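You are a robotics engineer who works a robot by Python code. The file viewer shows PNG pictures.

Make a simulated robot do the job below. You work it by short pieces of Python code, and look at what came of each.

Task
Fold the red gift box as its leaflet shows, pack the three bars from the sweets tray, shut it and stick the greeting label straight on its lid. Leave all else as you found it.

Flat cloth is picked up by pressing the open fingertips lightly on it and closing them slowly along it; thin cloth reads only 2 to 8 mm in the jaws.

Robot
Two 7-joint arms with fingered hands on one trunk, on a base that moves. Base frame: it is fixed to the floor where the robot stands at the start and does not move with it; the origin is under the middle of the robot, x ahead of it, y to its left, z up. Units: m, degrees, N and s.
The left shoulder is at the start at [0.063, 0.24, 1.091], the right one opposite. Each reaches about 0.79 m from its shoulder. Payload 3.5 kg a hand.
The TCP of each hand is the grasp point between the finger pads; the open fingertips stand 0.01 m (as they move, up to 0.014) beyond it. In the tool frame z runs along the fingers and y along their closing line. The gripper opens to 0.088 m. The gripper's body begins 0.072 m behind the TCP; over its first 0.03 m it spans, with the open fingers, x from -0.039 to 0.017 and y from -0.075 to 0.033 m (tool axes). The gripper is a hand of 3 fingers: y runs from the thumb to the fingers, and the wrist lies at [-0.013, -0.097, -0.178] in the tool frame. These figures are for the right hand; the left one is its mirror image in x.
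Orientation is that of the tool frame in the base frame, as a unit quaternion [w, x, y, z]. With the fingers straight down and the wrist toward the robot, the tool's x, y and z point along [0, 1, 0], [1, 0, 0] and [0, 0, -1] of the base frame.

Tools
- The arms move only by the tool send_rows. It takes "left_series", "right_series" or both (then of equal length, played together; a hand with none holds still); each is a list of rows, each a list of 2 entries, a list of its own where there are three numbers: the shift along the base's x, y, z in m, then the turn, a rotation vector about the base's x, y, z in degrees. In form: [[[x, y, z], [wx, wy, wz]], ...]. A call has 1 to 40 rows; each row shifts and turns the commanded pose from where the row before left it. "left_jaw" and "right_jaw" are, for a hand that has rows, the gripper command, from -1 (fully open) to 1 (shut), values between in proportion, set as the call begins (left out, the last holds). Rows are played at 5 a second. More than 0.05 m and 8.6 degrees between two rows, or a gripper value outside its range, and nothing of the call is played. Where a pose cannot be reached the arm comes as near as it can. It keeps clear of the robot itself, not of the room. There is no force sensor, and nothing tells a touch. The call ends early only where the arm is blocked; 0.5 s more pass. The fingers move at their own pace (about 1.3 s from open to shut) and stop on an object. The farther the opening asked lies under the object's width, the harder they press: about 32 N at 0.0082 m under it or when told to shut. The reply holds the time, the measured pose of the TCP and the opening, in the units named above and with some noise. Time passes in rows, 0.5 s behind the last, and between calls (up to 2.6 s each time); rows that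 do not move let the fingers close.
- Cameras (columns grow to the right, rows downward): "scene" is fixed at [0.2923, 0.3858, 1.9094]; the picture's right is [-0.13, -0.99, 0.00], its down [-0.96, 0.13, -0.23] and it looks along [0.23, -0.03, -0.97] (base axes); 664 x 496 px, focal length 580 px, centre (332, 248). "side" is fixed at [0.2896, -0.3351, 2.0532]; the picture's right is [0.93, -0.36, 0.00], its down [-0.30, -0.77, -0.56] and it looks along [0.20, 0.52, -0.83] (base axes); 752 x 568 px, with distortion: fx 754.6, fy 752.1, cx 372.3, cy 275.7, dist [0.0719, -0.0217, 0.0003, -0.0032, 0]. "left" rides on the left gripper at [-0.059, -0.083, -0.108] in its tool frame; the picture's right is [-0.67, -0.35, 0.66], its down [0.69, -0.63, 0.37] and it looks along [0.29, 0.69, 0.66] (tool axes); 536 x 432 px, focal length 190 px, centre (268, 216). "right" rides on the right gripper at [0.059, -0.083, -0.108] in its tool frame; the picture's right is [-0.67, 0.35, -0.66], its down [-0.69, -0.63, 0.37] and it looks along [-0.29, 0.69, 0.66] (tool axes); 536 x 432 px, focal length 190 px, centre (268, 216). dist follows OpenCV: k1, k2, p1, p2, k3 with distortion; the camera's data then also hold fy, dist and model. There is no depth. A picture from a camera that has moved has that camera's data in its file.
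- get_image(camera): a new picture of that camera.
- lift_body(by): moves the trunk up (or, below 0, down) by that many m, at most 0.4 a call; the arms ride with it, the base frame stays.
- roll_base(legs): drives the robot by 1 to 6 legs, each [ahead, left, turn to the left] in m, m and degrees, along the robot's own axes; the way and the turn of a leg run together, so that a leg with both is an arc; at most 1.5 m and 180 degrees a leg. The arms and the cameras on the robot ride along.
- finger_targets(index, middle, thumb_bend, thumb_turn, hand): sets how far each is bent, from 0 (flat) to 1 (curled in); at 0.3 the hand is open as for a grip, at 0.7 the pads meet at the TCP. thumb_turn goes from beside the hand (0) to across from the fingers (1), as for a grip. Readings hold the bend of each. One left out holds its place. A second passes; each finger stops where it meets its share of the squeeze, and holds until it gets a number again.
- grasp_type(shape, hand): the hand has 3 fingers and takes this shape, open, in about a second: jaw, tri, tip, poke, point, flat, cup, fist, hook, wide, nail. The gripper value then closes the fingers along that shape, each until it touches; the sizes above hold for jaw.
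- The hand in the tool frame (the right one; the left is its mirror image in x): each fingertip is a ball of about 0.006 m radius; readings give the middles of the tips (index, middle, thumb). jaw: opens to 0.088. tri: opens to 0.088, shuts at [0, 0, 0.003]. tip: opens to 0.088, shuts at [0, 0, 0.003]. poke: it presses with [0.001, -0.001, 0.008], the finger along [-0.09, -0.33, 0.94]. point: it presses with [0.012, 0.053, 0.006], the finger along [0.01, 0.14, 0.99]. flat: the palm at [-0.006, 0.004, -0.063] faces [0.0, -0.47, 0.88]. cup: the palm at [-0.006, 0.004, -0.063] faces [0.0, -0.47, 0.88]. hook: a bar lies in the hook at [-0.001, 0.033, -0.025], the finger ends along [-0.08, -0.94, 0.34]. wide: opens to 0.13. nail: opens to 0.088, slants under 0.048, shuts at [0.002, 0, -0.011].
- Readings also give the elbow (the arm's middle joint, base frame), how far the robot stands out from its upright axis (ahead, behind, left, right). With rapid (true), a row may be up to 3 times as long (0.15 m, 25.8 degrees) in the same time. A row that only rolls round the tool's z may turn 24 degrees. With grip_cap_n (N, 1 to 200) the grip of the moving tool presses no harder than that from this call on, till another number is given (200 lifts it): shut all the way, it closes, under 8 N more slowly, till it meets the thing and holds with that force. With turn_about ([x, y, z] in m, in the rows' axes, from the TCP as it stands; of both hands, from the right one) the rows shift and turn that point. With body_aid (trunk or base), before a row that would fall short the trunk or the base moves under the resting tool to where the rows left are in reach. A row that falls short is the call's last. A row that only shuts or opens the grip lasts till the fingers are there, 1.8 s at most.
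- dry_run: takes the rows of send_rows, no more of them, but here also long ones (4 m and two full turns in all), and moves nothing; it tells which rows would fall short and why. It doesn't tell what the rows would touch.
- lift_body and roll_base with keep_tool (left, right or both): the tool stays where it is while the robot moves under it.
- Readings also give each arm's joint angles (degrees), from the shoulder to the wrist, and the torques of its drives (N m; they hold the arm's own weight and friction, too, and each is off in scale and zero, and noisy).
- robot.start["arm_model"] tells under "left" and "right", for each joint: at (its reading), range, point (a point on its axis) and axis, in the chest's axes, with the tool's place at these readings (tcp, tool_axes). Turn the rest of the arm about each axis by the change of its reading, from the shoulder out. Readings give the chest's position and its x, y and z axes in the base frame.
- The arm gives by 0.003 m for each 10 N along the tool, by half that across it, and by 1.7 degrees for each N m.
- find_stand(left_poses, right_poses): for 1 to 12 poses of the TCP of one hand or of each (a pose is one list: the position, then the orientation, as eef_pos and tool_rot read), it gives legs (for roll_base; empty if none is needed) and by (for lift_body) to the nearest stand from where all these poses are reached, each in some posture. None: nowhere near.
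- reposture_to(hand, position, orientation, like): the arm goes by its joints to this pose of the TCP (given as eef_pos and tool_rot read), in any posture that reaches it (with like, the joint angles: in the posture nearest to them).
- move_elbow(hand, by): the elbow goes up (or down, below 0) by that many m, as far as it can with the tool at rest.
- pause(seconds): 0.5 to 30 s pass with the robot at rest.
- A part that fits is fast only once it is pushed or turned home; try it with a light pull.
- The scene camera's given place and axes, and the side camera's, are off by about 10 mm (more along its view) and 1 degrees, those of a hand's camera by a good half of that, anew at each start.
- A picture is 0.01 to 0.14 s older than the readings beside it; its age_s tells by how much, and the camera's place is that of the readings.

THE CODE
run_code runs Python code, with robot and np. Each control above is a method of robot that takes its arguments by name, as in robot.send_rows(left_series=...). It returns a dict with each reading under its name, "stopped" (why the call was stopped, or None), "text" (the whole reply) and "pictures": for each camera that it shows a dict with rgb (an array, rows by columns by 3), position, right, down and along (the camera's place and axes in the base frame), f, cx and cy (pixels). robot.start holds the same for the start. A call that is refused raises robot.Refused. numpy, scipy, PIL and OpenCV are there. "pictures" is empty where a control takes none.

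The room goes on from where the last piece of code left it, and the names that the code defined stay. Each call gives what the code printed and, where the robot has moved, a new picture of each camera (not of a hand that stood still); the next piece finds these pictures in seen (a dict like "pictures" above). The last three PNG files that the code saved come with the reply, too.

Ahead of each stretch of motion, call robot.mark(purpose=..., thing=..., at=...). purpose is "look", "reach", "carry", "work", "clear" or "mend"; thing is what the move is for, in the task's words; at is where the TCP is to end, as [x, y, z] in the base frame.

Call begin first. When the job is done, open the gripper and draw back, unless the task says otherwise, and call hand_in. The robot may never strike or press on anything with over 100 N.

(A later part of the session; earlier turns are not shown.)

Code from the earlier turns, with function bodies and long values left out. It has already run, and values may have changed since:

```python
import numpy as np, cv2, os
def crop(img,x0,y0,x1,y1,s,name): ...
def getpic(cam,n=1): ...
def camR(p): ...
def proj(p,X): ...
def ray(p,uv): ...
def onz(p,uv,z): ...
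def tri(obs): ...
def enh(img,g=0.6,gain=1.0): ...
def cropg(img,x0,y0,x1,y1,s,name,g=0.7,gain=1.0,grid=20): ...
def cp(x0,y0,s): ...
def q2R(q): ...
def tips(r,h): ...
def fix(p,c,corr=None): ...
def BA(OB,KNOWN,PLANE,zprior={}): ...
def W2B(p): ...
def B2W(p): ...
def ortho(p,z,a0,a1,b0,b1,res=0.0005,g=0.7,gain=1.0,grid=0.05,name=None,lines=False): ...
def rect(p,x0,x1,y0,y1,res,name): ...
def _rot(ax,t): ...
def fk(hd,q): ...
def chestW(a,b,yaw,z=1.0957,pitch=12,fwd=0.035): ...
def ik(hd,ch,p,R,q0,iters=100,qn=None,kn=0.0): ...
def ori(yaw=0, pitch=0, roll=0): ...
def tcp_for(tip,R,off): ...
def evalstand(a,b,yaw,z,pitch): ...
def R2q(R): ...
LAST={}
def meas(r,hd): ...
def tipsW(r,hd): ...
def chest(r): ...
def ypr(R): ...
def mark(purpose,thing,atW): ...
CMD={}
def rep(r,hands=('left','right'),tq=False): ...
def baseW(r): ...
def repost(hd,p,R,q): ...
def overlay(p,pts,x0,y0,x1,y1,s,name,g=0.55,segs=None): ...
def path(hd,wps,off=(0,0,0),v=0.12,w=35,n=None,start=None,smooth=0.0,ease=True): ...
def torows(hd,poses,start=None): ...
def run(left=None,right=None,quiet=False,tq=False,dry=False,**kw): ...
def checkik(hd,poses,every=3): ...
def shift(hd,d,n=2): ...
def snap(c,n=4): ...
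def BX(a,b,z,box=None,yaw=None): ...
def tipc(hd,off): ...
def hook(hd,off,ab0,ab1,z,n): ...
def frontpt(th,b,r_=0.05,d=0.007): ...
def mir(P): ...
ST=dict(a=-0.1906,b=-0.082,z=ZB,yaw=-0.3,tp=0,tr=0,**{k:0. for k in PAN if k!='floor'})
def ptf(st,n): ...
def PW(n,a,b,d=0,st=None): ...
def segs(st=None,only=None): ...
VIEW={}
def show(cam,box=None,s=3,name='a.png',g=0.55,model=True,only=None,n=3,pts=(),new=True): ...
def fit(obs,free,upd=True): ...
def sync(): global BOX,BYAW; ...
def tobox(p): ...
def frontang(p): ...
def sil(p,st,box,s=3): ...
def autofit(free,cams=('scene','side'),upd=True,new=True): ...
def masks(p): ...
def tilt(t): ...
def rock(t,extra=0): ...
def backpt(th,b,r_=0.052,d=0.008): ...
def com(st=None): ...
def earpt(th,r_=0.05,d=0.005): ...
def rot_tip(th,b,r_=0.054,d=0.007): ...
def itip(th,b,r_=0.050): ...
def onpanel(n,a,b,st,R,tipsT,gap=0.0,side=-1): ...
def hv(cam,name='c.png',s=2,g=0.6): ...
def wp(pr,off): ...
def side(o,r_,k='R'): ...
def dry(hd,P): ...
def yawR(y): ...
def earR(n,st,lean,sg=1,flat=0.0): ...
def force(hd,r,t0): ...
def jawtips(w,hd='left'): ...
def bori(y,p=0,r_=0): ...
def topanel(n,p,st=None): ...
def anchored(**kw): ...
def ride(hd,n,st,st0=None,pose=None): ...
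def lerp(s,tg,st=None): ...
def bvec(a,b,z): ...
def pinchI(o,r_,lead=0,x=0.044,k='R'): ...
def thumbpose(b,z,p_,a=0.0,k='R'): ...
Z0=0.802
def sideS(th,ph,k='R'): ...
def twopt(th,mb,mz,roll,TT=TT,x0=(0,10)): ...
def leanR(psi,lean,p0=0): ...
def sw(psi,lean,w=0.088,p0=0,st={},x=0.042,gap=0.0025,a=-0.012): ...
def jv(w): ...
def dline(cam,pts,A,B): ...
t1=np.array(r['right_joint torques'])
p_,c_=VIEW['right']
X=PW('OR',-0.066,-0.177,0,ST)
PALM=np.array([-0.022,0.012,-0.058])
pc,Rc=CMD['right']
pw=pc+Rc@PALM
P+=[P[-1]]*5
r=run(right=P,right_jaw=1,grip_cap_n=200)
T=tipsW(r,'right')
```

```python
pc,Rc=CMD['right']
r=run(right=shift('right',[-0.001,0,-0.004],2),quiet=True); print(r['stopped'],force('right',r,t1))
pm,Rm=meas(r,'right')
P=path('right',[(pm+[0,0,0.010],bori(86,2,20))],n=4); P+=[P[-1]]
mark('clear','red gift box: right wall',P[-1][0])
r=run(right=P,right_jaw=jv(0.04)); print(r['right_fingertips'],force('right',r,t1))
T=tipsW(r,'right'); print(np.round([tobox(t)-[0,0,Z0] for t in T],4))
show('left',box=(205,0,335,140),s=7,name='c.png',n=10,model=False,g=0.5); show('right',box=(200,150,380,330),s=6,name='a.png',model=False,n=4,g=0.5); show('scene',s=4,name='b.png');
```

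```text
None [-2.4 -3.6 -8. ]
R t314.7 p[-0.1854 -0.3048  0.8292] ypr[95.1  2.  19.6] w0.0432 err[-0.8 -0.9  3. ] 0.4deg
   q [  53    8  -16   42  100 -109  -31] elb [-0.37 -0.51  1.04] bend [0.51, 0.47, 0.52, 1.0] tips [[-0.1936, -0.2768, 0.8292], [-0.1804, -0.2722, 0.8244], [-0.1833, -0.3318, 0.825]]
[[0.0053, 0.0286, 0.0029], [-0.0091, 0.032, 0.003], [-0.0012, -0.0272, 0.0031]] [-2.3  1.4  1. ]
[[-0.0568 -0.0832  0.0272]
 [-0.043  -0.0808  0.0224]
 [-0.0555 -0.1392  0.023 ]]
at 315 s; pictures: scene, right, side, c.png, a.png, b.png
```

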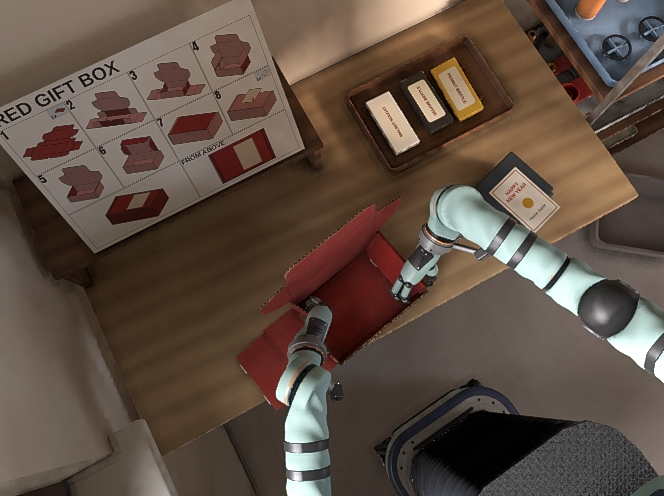

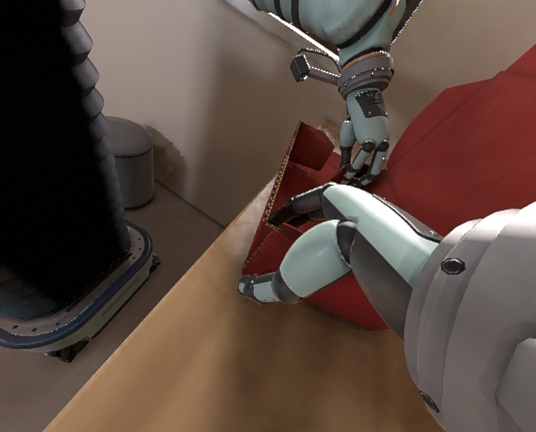

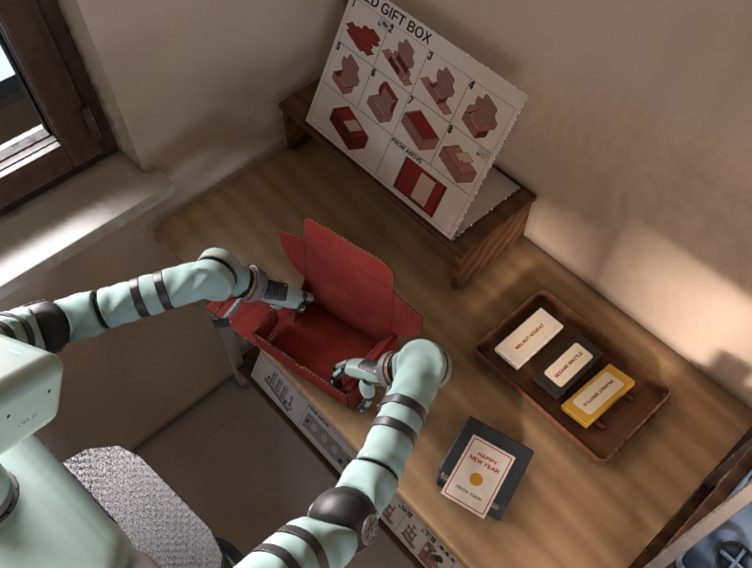

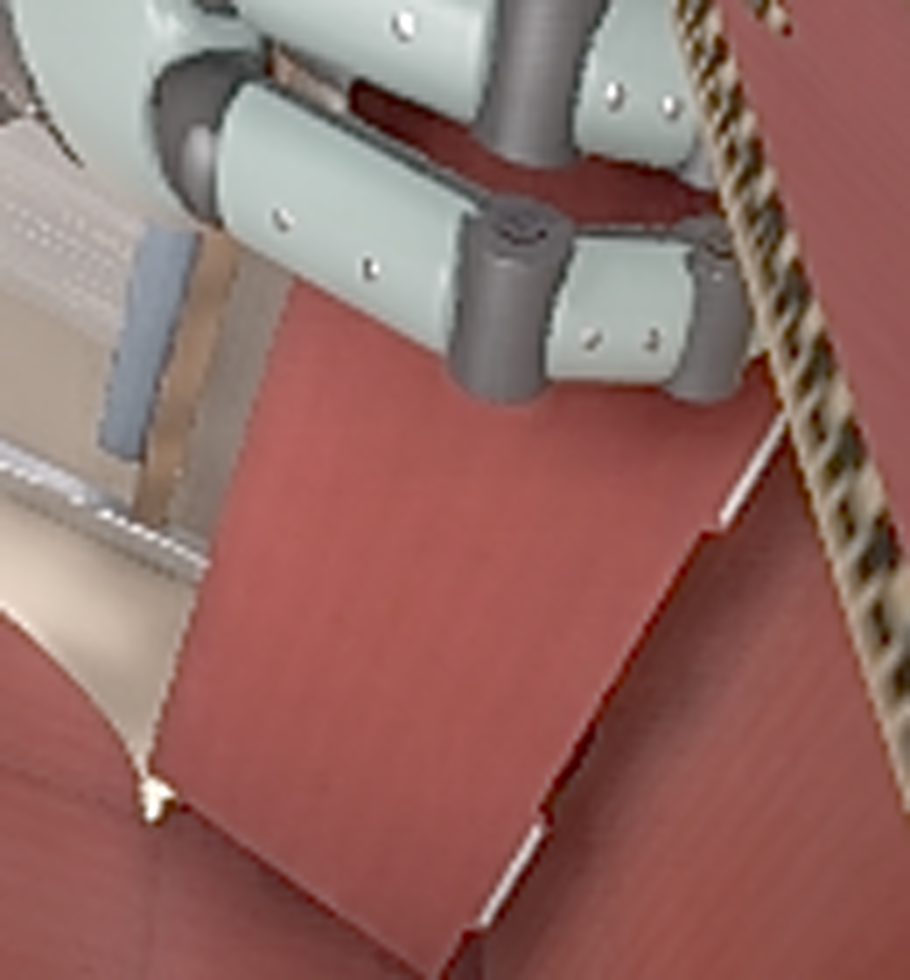

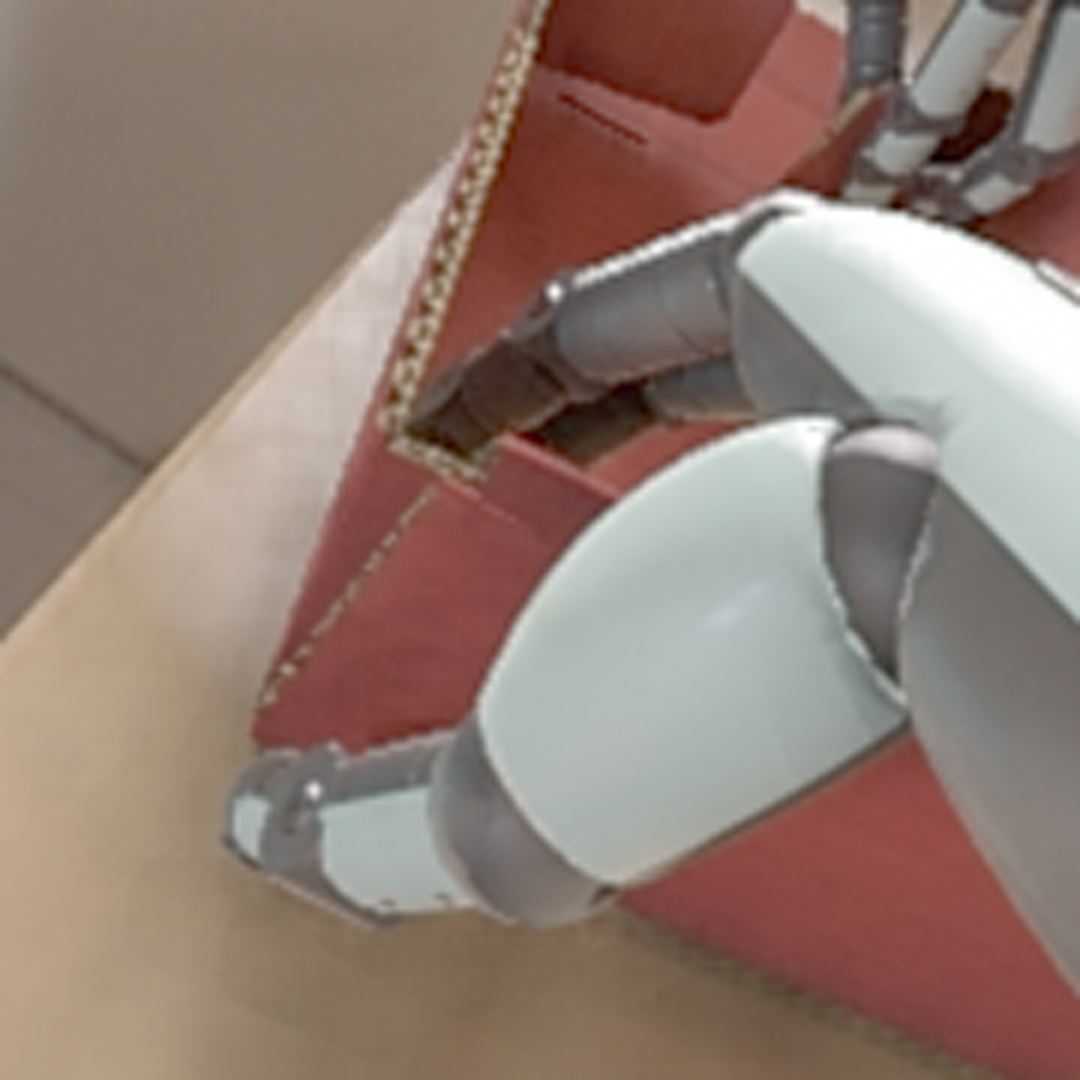

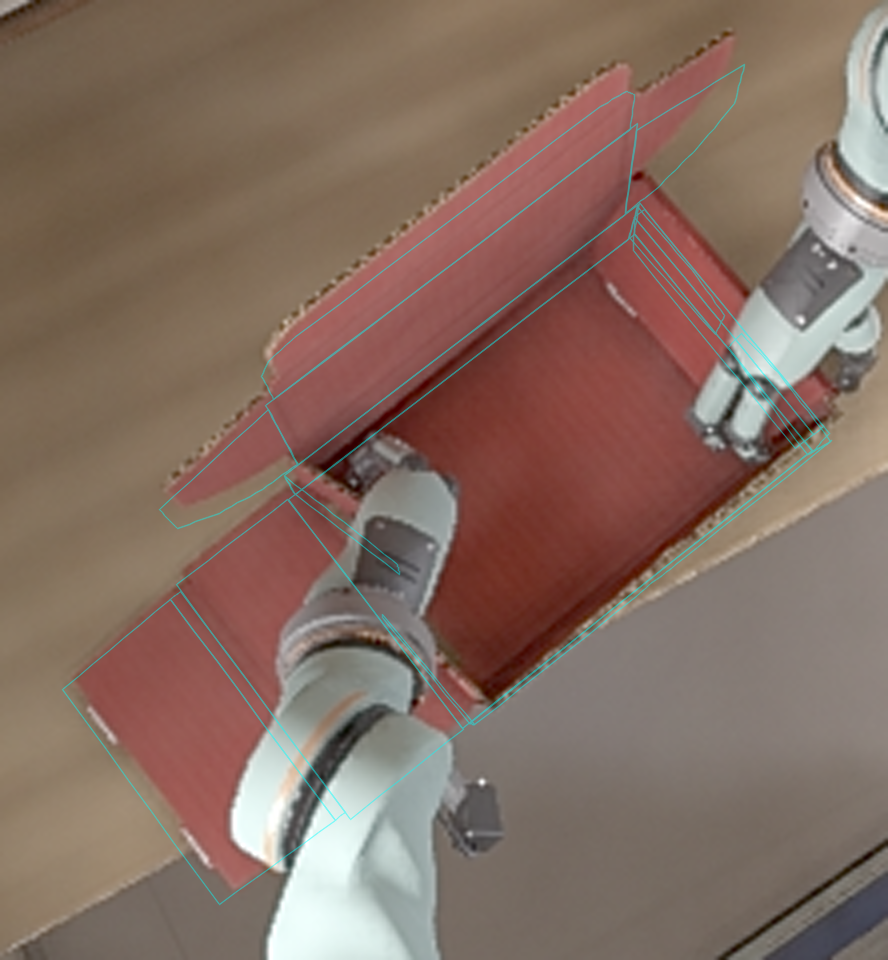

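```python
show('side',s=4,name='a.png',n=4); show('right',box=(200,100,400,340),s=4,name='b.png',n=4,g=0.5); show('left',box=(0,0,536,432),s=2,name='c.png',n=4,g=0.5); rep(LAST['r'])
```

```text
L t314.7 p[-0.1287 -0.0998  0.833 ] ypr[-49.6   8.9  20.7] w0.0000 err[ 0.3 -0.1  2.3] 0.3deg
   q [ 30  29 -27  85  57 -54 -22] elb [-0.51  0.07  0.99] bend [0.71, 0.71, 0.68, 1.0] tips [[-0.1308, -0.1038, 0.8281], [-0.1176, -0.0965, 0.835], [-0.1319, -0.0939, 0.8299]]
R t314.7 p[-0.1854 -0.3048  0.8292] ypr[95.1  2.  19.6] w0.0432 err[-0.8 -0.9  3. ] 0.4deg
   q [  53    8  -16   42  100 -109  -31] elb [-0.37 -0.51  1.04] bend [0.51, 0.47, 0.52, 1.0] tips [[-0.1936, -0.2768, 0.8292], [-0.1804, -0.2722, 0.8244], [-0.1833, -0.3318, 0.825]]
at 315 s; pictures: a.png, b.png, c.png
```

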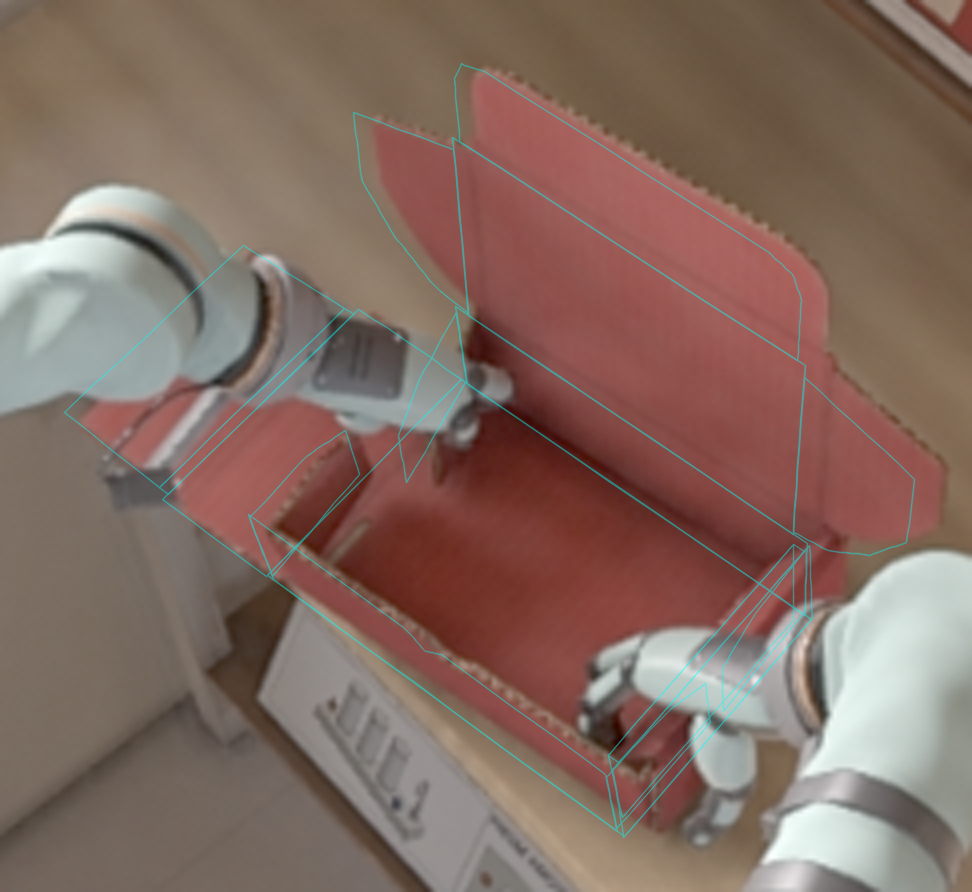

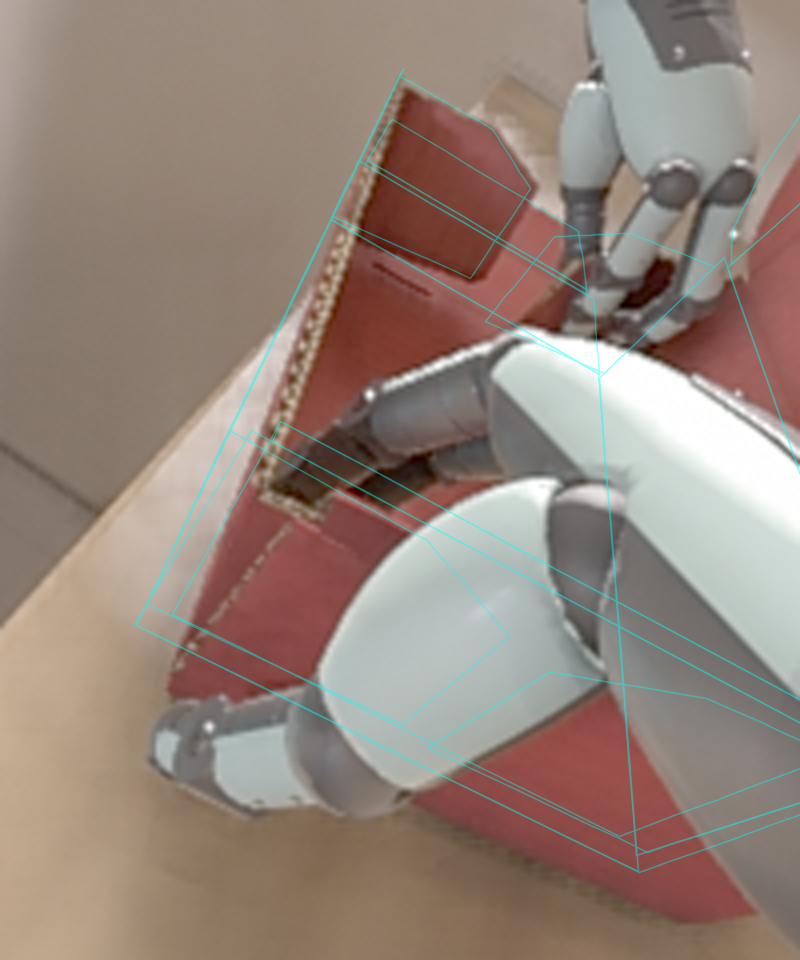

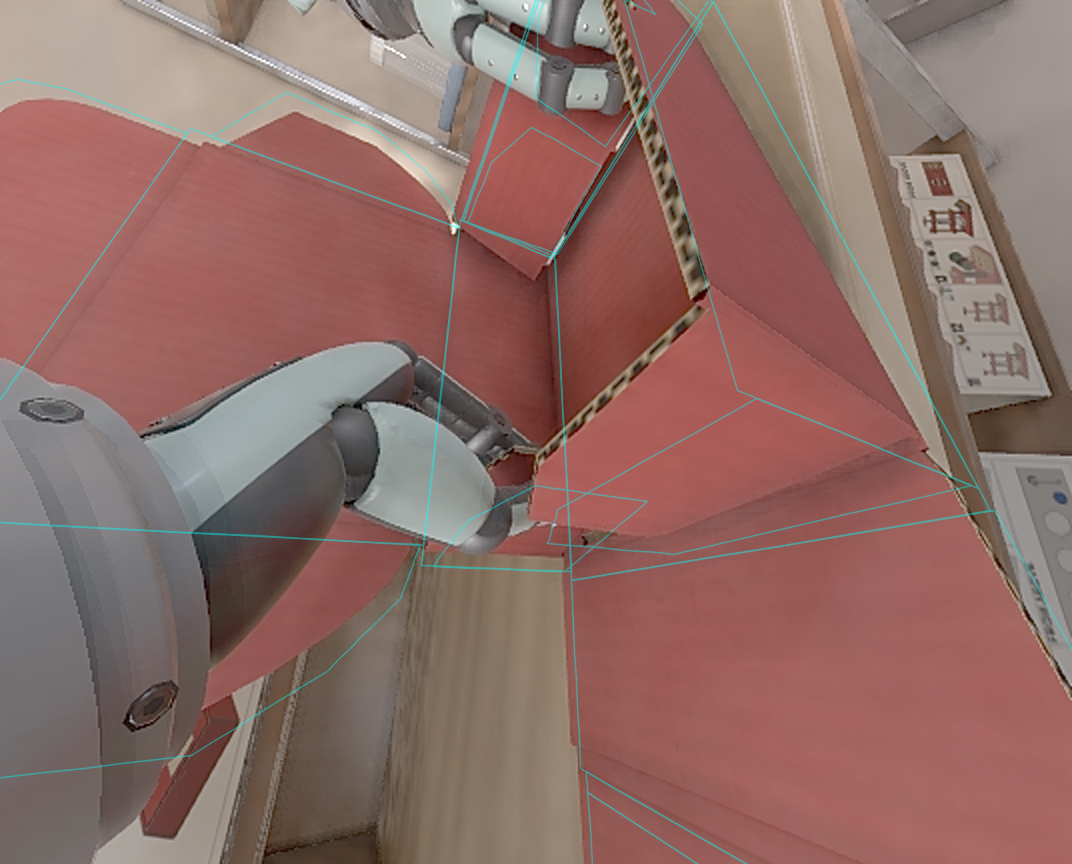

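```python
obs=[('side',(372,118),'DL',0.246,0.157),('side',(945,462),'DR',0.246,-0.157),('side',(268,530),'F',-0.137,0.105),('side',(660,832),'floor',-0.0695,-0.109),('side',(630,772),'F',-0.137,-0.105),
('right',(403,88),'F',-0.137,0.105),('right',(265,487),'F',-0.137,-0.105),('right',(170,692),'floor',-0.0695,-0.109),('right',(688,921),'floor',0.0695,-0.109),('right',(292,522),'OR',-0.07,-0.177),
('left',(203,144),'lid',0.2735,-0.097),('left',(454,234),'lid',0.1385,-0.097),('left',(698,295),'F',-0.137,0.105),('left',(295,112),'DR',0.246,-0.157),('left',(534,279),'IR',0.0633,-0.2495),('left',(920,447),'floor',-0.0695,0.109)]
fit(obs,['a','b','yaw','F','B','lid','OR','IR']); sync(); print(ST)
T=tipsW(r,'right'); print(np.round([tobox(t)-[0,0,Z0] for t in T],4)); print(np.round([tobox(t)-[0,0,Z0] for t in tipsW(r,'left')],4))
print([np.round(PW('floor',a,b,0,ST),3).tolist() for a in(-0.07,0.07) for b in (-0.109,0.109)])
```

```text
{'a': -0.141, 'b': -0.1946, 'yaw': 11.3, 'F': 83.8, 'B': 90.1, 'lid': -2.9, 'OR': 90.3, 'IR': 62.3} res [-0.2 -0.5  1.3  0.8  0.9 -0.4  0.9  0.2  3.   1.1 -0.5 -1.7 -1.8  2.4
 -1.5  1.4 -1.6  1.2  0.3  1.7 -0.3  0.3  0.4  0.1  0.7  1.2 -1.5 -0.4
  3.6  2.9  0.8  1.5]
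{'a': -0.1410040064164473, 'b': -0.194569040421263, 'z': 0.802, 'yaw': 11.320189404682118, 'tp': 0, 'tr': 0, 'F': 83.82292454902719, 'B': 90.0848328561588, 'FL': 87.5536459918667, 'FR': 88, 'BL': 105, 'BR': 88, 'lid': -2.892545122820839, 'DL': 1.5416051630691483, 'DR': 1.2036893147376657, 'T': 0.0, 'OL': 0, 'SL': 0.0, 'IL': 0.0, 'OR': 90.2915168737689, 'SR': 90, 'IR': 62.331921288714646}
[[-0.0677 -0.0703  0.0272]
 [-0.0538 -0.0684  0.0224]
 [-0.0684 -0.1263  0.023 ]]
[[0.0278 0.087  0.0261]
 [0.0422 0.0916 0.033 ]
 [0.0287 0.0969 0.0279]]
[[-0.188, -0.315, 0.802], [-0.231, -0.101, 0.802], [-0.051, -0.288, 0.802], [-0.094, -0.074, 0.802]]
at 315 s; pictures: none, as the robot has not moved
```

```python
r0=LAST['r']; mark('work','red gift box: right tabs into slots',meas(r0,'right')[0])
r=robot.roll_base(legs=[[0.055,0,0]],keep_tool='both'); LAST['r']=r; print(r['stopped']); 
for hd in ('left','right'): print(hd,np.round((meas(r,hd)[0]-meas(r0,hd)[0])*1000,1))
rep(r)
show('scene',s=4,name='a.png'); show('right',box=(200,100,400,340),s=4,name='b.png',n=4,g=0.5);
```

```text
None
left [-4.4  0.1  0.7]
right [-1.4  0.9  0.1]
L t316.7 p[-0.1331 -0.0997  0.8337] ypr[-49.6   9.1  20.7] w0.0000 err[-4.  0.  3.] 0.3deg
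   q [ 21  30 -26  99  52 -57 -16] elb [-0.51  0.09  0.97] bend [0.71, 0.71, 0.68, 1.0] tips [[-0.1352, -0.1037, 0.8288], [-0.1224, -0.0964, 0.8354], [-0.1362, -0.0938, 0.8306]]
R t316.7 p[-0.1868 -0.304   0.8293] ypr[94.9  1.8 19.5] w0.0421 err[-2.2 -0.   3.1] 0.6deg
   q [  40   11  -20   67  102 -113  -18] elb [-0.36 -0.54  0.99] bend [0.52, 0.49, 0.52, 1.0] tips [[-0.1945, -0.2776, 0.8284], [-0.1821, -0.2743, 0.8237], [-0.1862, -0.3304, 0.8251]]
at 317 s; pictures: scene, side, a.png, b.png
```

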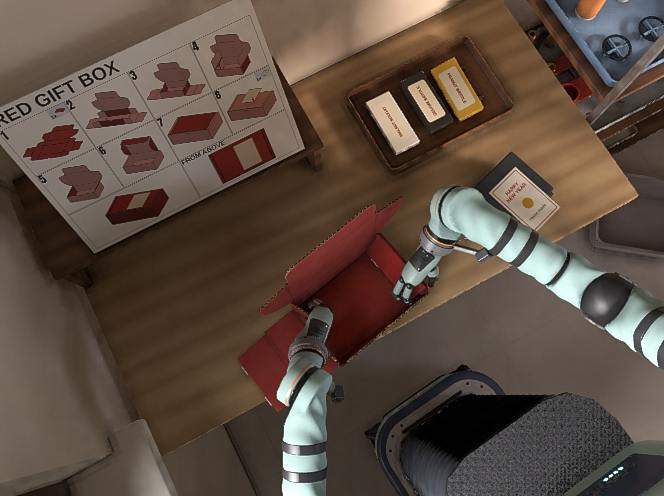

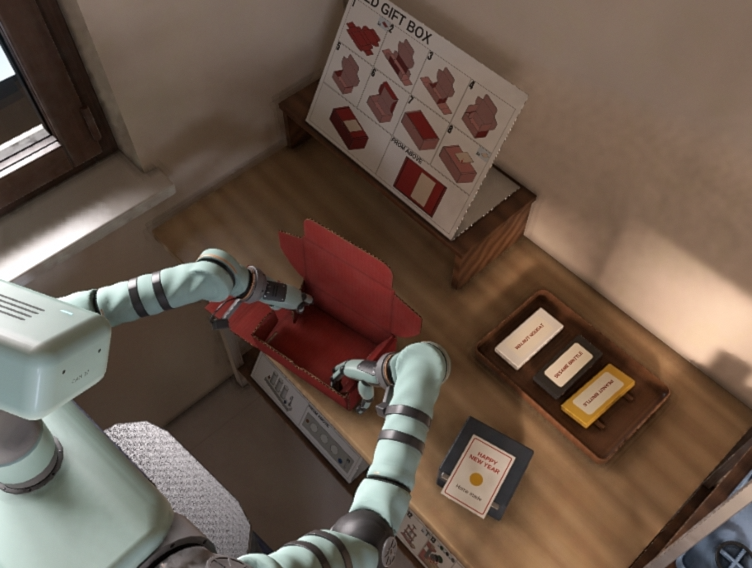

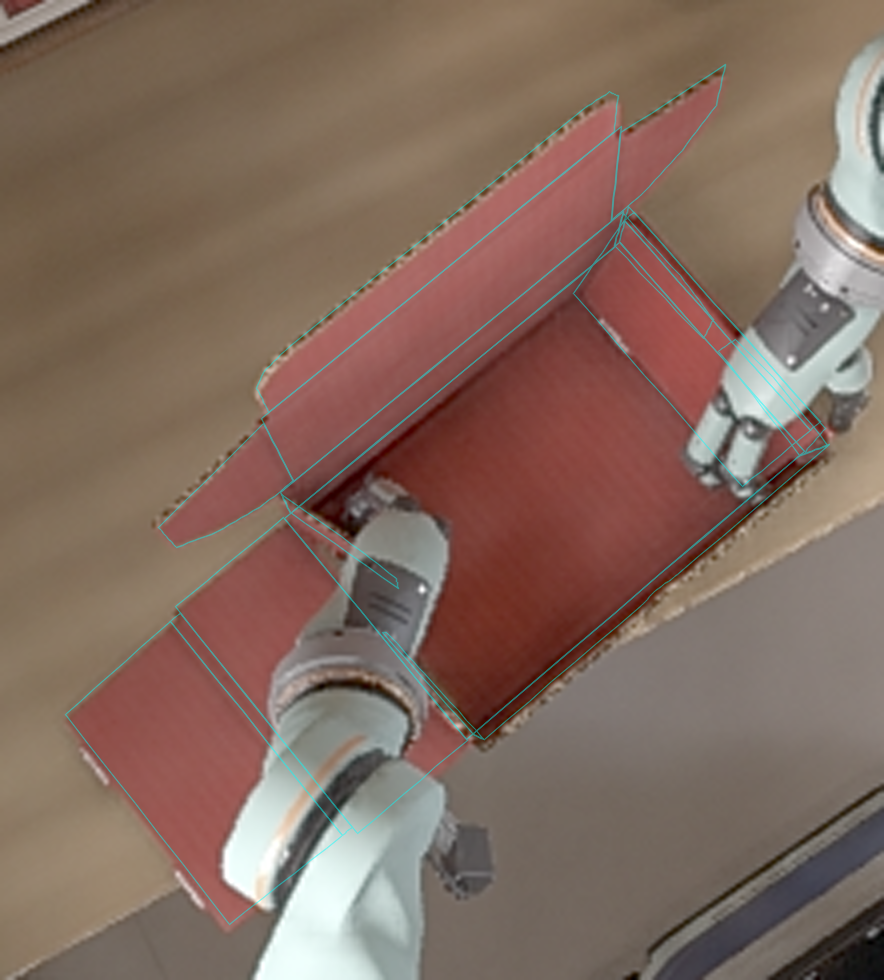

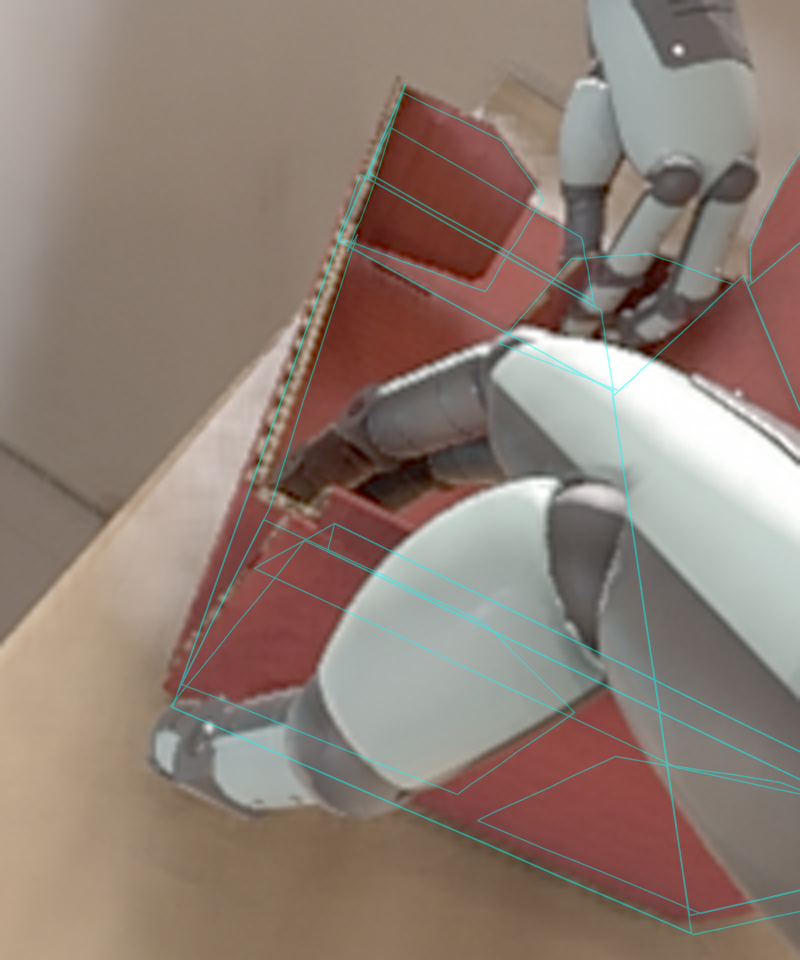

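```python
for hd in ('left','right'): CMD[hd]=meas(r,hd)
ST.update(a=-0.142,b=-0.1935); sync()
t1=np.array(r['right_joint torques']); pm,Rm=CMD['right']
P=path('right',[(pm+bvec(0.003,-0.003,-0.004),ori(99,0,27)),(pm+bvec(0.003,-0.004,-0.013),ori(99,0,28))],n=6); P+=[P[-1]]; checkik('right',P)
r=run(right=P,right_jaw=jv(0.026),grip_cap_n=200); print(r['right_fingertips'],force('right',r,t1))
T=tipsW(r,'right'); print(np.round([tobox(t)-[0,0,Z0] for t in T],4))
show('left',box=(205,10,335,150),s=7,name='c.png',n=8,model=False,g=0.5); show('right',box=(220,160,360,310),s=7,name='a.png',model=False,n=4,g=0.5); show('scene',s=4,name='b.png');
```

```text
right ik err 0.0000 margin 30 [  49.    7.  -21.   45.  107. -118.  -23.] end [  49.    7.  -21.   45.  107. -118.  -23.] elbow [-0.33 -0.51  1.02]
R t318.6 p[-0.1831 -0.306   0.8188] ypr[99.   0.1 27.3] w0.0216 err[0.  1.3 2.5] 0.7deg
   q [  49    9  -23   47  109 -117  -22] elb [-0.33 -0.51  1.02] bend [0.61, 0.59, 0.62, 1.0] tips [[-0.1912, -0.2897, 0.8188], [-0.1789, -0.2859, 0.8119], [-0.1816, -0.3213, 0.8167]]
[[0.0049, 0.0173, 0.0025], [-0.0096, 0.0192, 0.0028], [-0.0001, -0.0154, 0.0023]] [ 1.4 -2.3 -5. ]
[[-0.0672 -0.0847  0.0168]
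 [-0.0543 -0.0833  0.0099]
 [-0.0639 -0.1175  0.0147]]
at 319 s; pictures: scene, right, side, c.png, a.png, b.png
```

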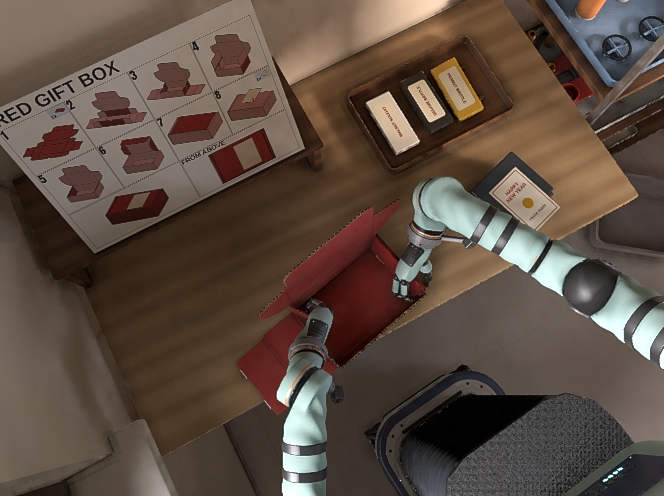

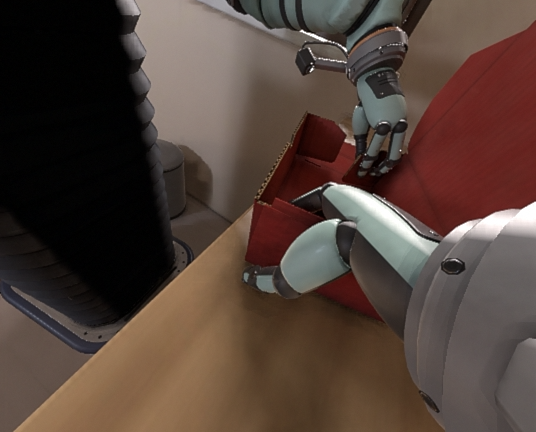

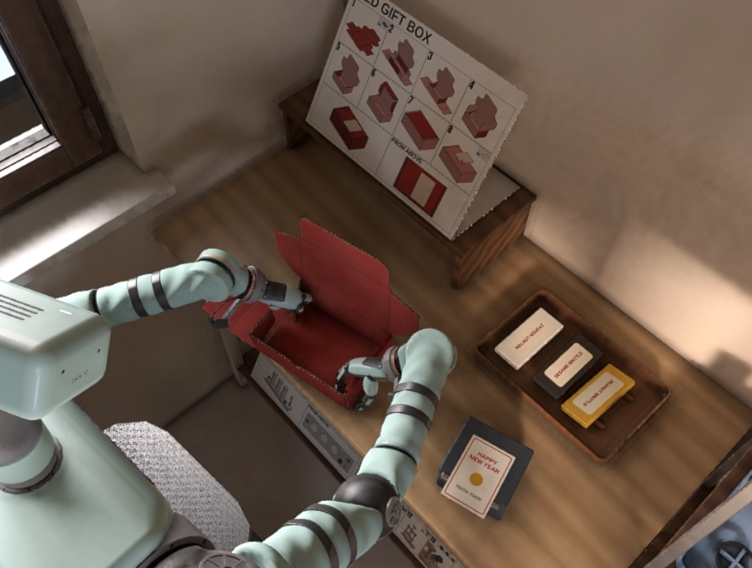

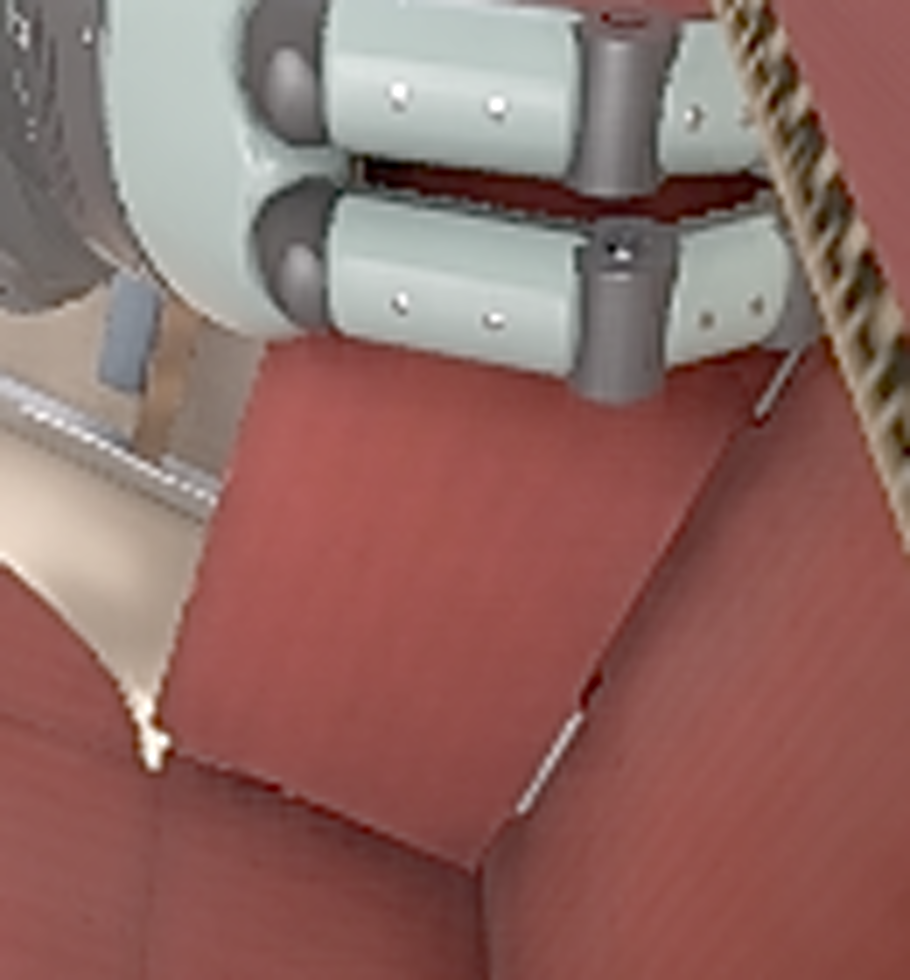

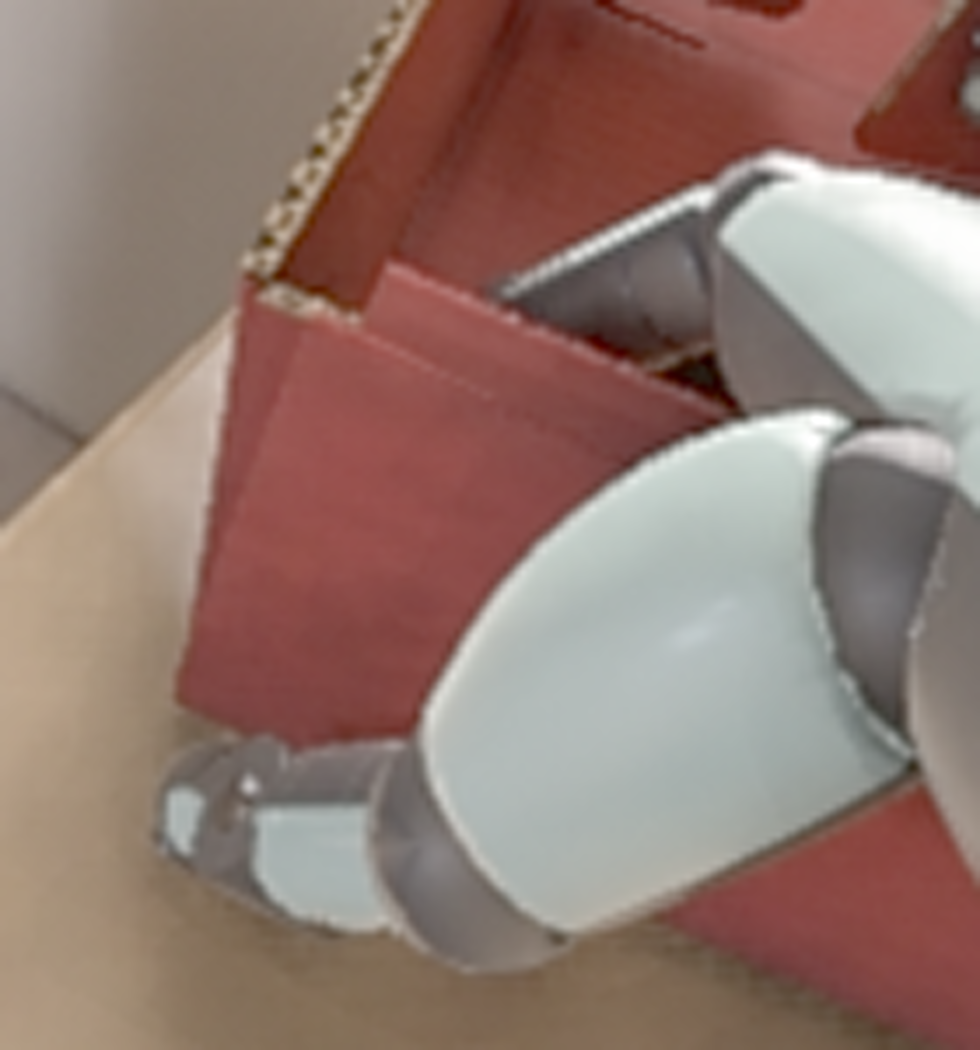

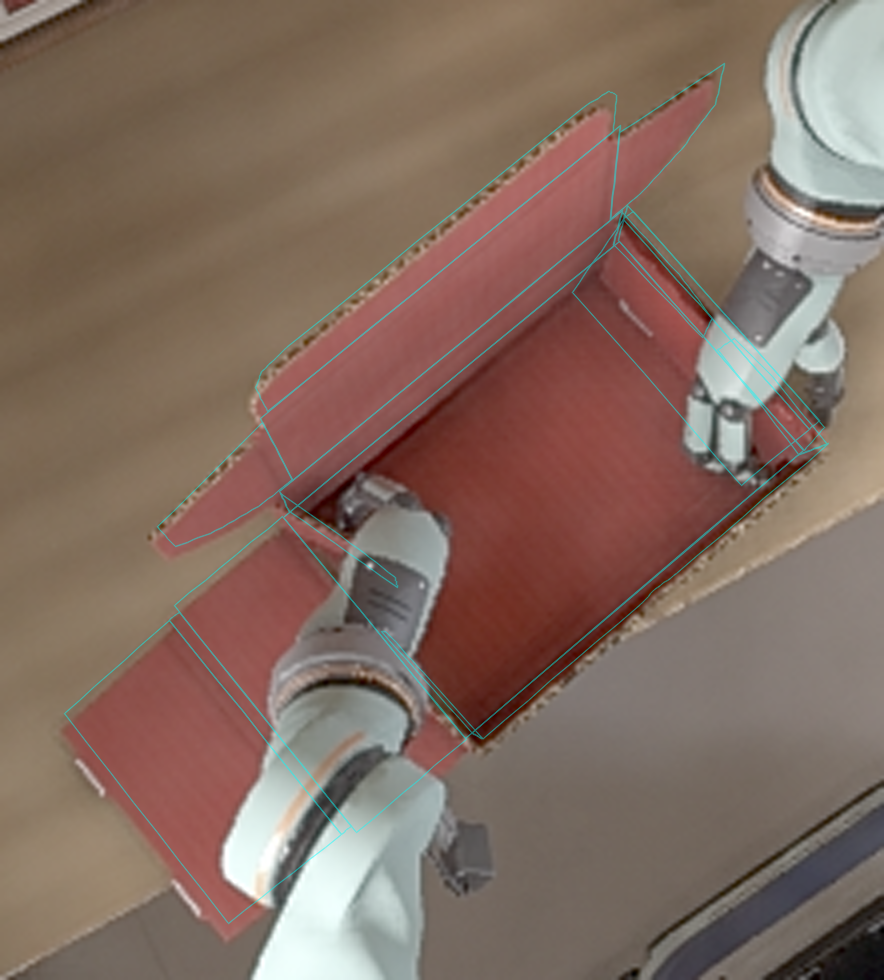

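```python
pc,Rc=CMD['right']; pw=pc+Rc@PALM
P=path('right',[(pw+[0,0,-0.003],ori(98,-2,29))],off=PALM,n=2); P+=[P[-1]]*5
r=run(right=P,right_jaw=1); print(r['right_fingertips'],force('right',r,t1))
T=tipsW(r,'right'); print(np.round([tobox(t)-[0,0,Z0] for t in T],4))
show('left',box=(215,50,325,145),s=10,name='c.png',n=10,model=False,g=0.5); show('right',box=(245,180,295,225),s=20,name='a.png',model=False,n=6,g=0.5);
```

```text
R t320.5 p[-0.183  -0.3095  0.8172] ypr[98.6 -2.4 28.2] w0.0100 err[ 0.6 -0.9  2.7] 1.2deg
   q [  50    8  -24   46  109 -118  -21] elb [-0.33 -0.51  1.03] bend [0.68, 0.66, 0.7, 1.0] tips [[-0.1895, -0.2992, 0.8165], [-0.1778, -0.2959, 0.8117], [-0.1828, -0.3134, 0.8156]]
[[0.004, 0.0113, 0.0025], [-0.0089, 0.0128, 0.0009], [-0.0004, -0.0038, 0.0018]] [ 1.8  0.9 -6.8]
[[-0.0673 -0.0943  0.0145]
 [-0.0552 -0.0933  0.0097]
 [-0.0636 -0.1096  0.0136]]
at 321 s; pictures: scene, right, side, c.png, a.png
```

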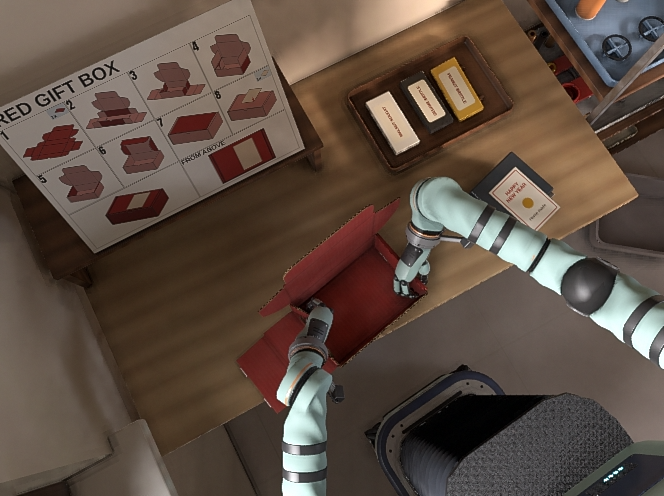

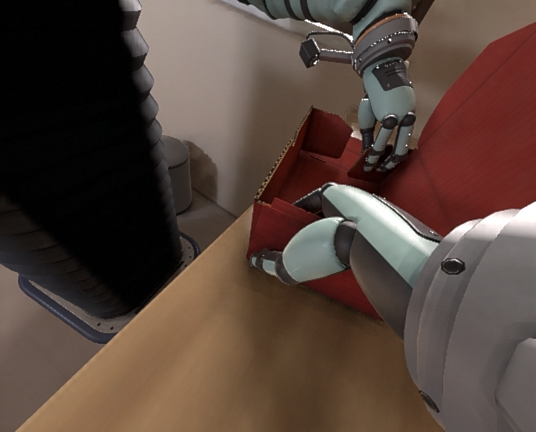

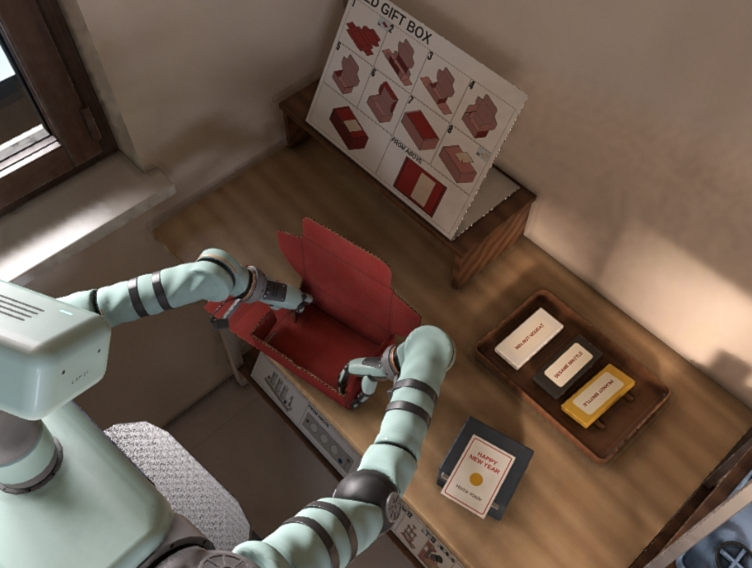

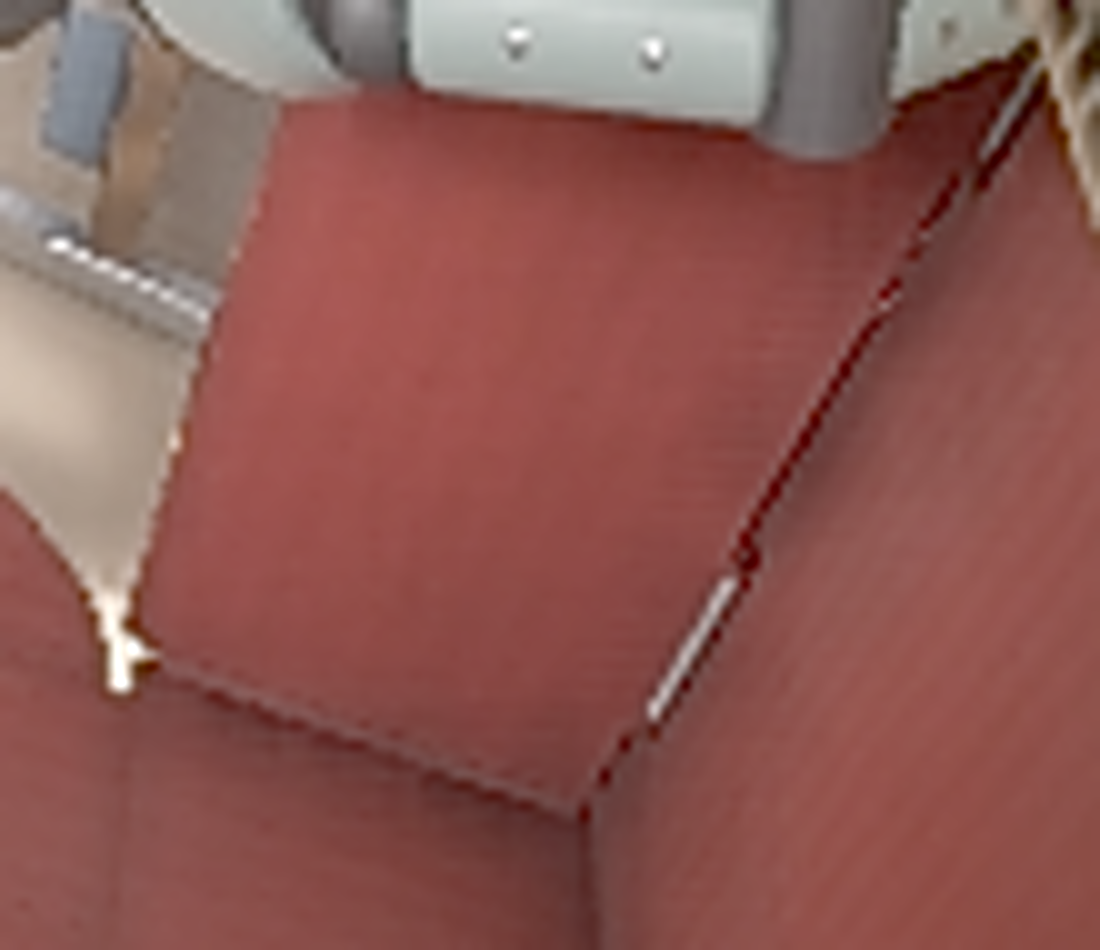

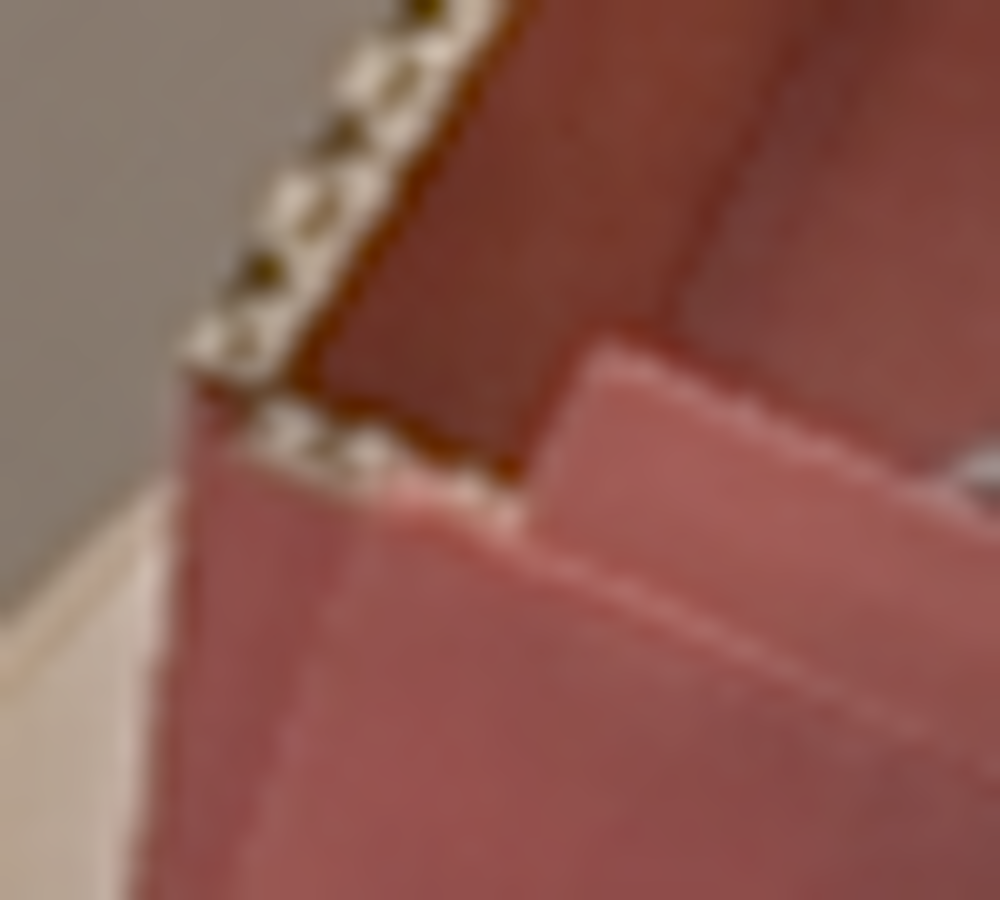

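```python
r=run(right=shift('right',[0,0,-0.001],1),grip_cap_n=10,quiet=True)
mark('mend','red gift box: front wall upright',CMD['right'][0])
r=robot.finger_targets(thumb_bend=0.55,thumb_turn=0.6,hand='right'); LAST['r']=r; print(r['right_fingertips'],r['right_bend'],force('right',r,t1))
T=tipsW(r,'right'); print(np.round([tobox(t)-[0,0,Z0] for t in T],4))
show('left',box=(215,50,325,145),s=10,name='c.png',n=8,model=False,g=0.5); show('right',box=(180,150,380,330),s=5,name='a.png',model=False,n=4,g=0.5); show('side',box=(310,330,430,440),s=8,name='b.png',model=False);
```

```text
[[0.0052, 0.0099, 0.0019], [-0.009, 0.0125, 0.002], [0.0141, -0.0234, 0.0022]] [0.69, 0.65, 0.56, 0.92] [ 2.5 -2.2 -8.9]
[[-0.0667 -0.0929  0.0144]
 [-0.0541 -0.0909  0.0076]
 [-0.0758 -0.1257  0.0192]]
at 322 s; pictures: scene, right, side, c.png, a.png, b.png
```

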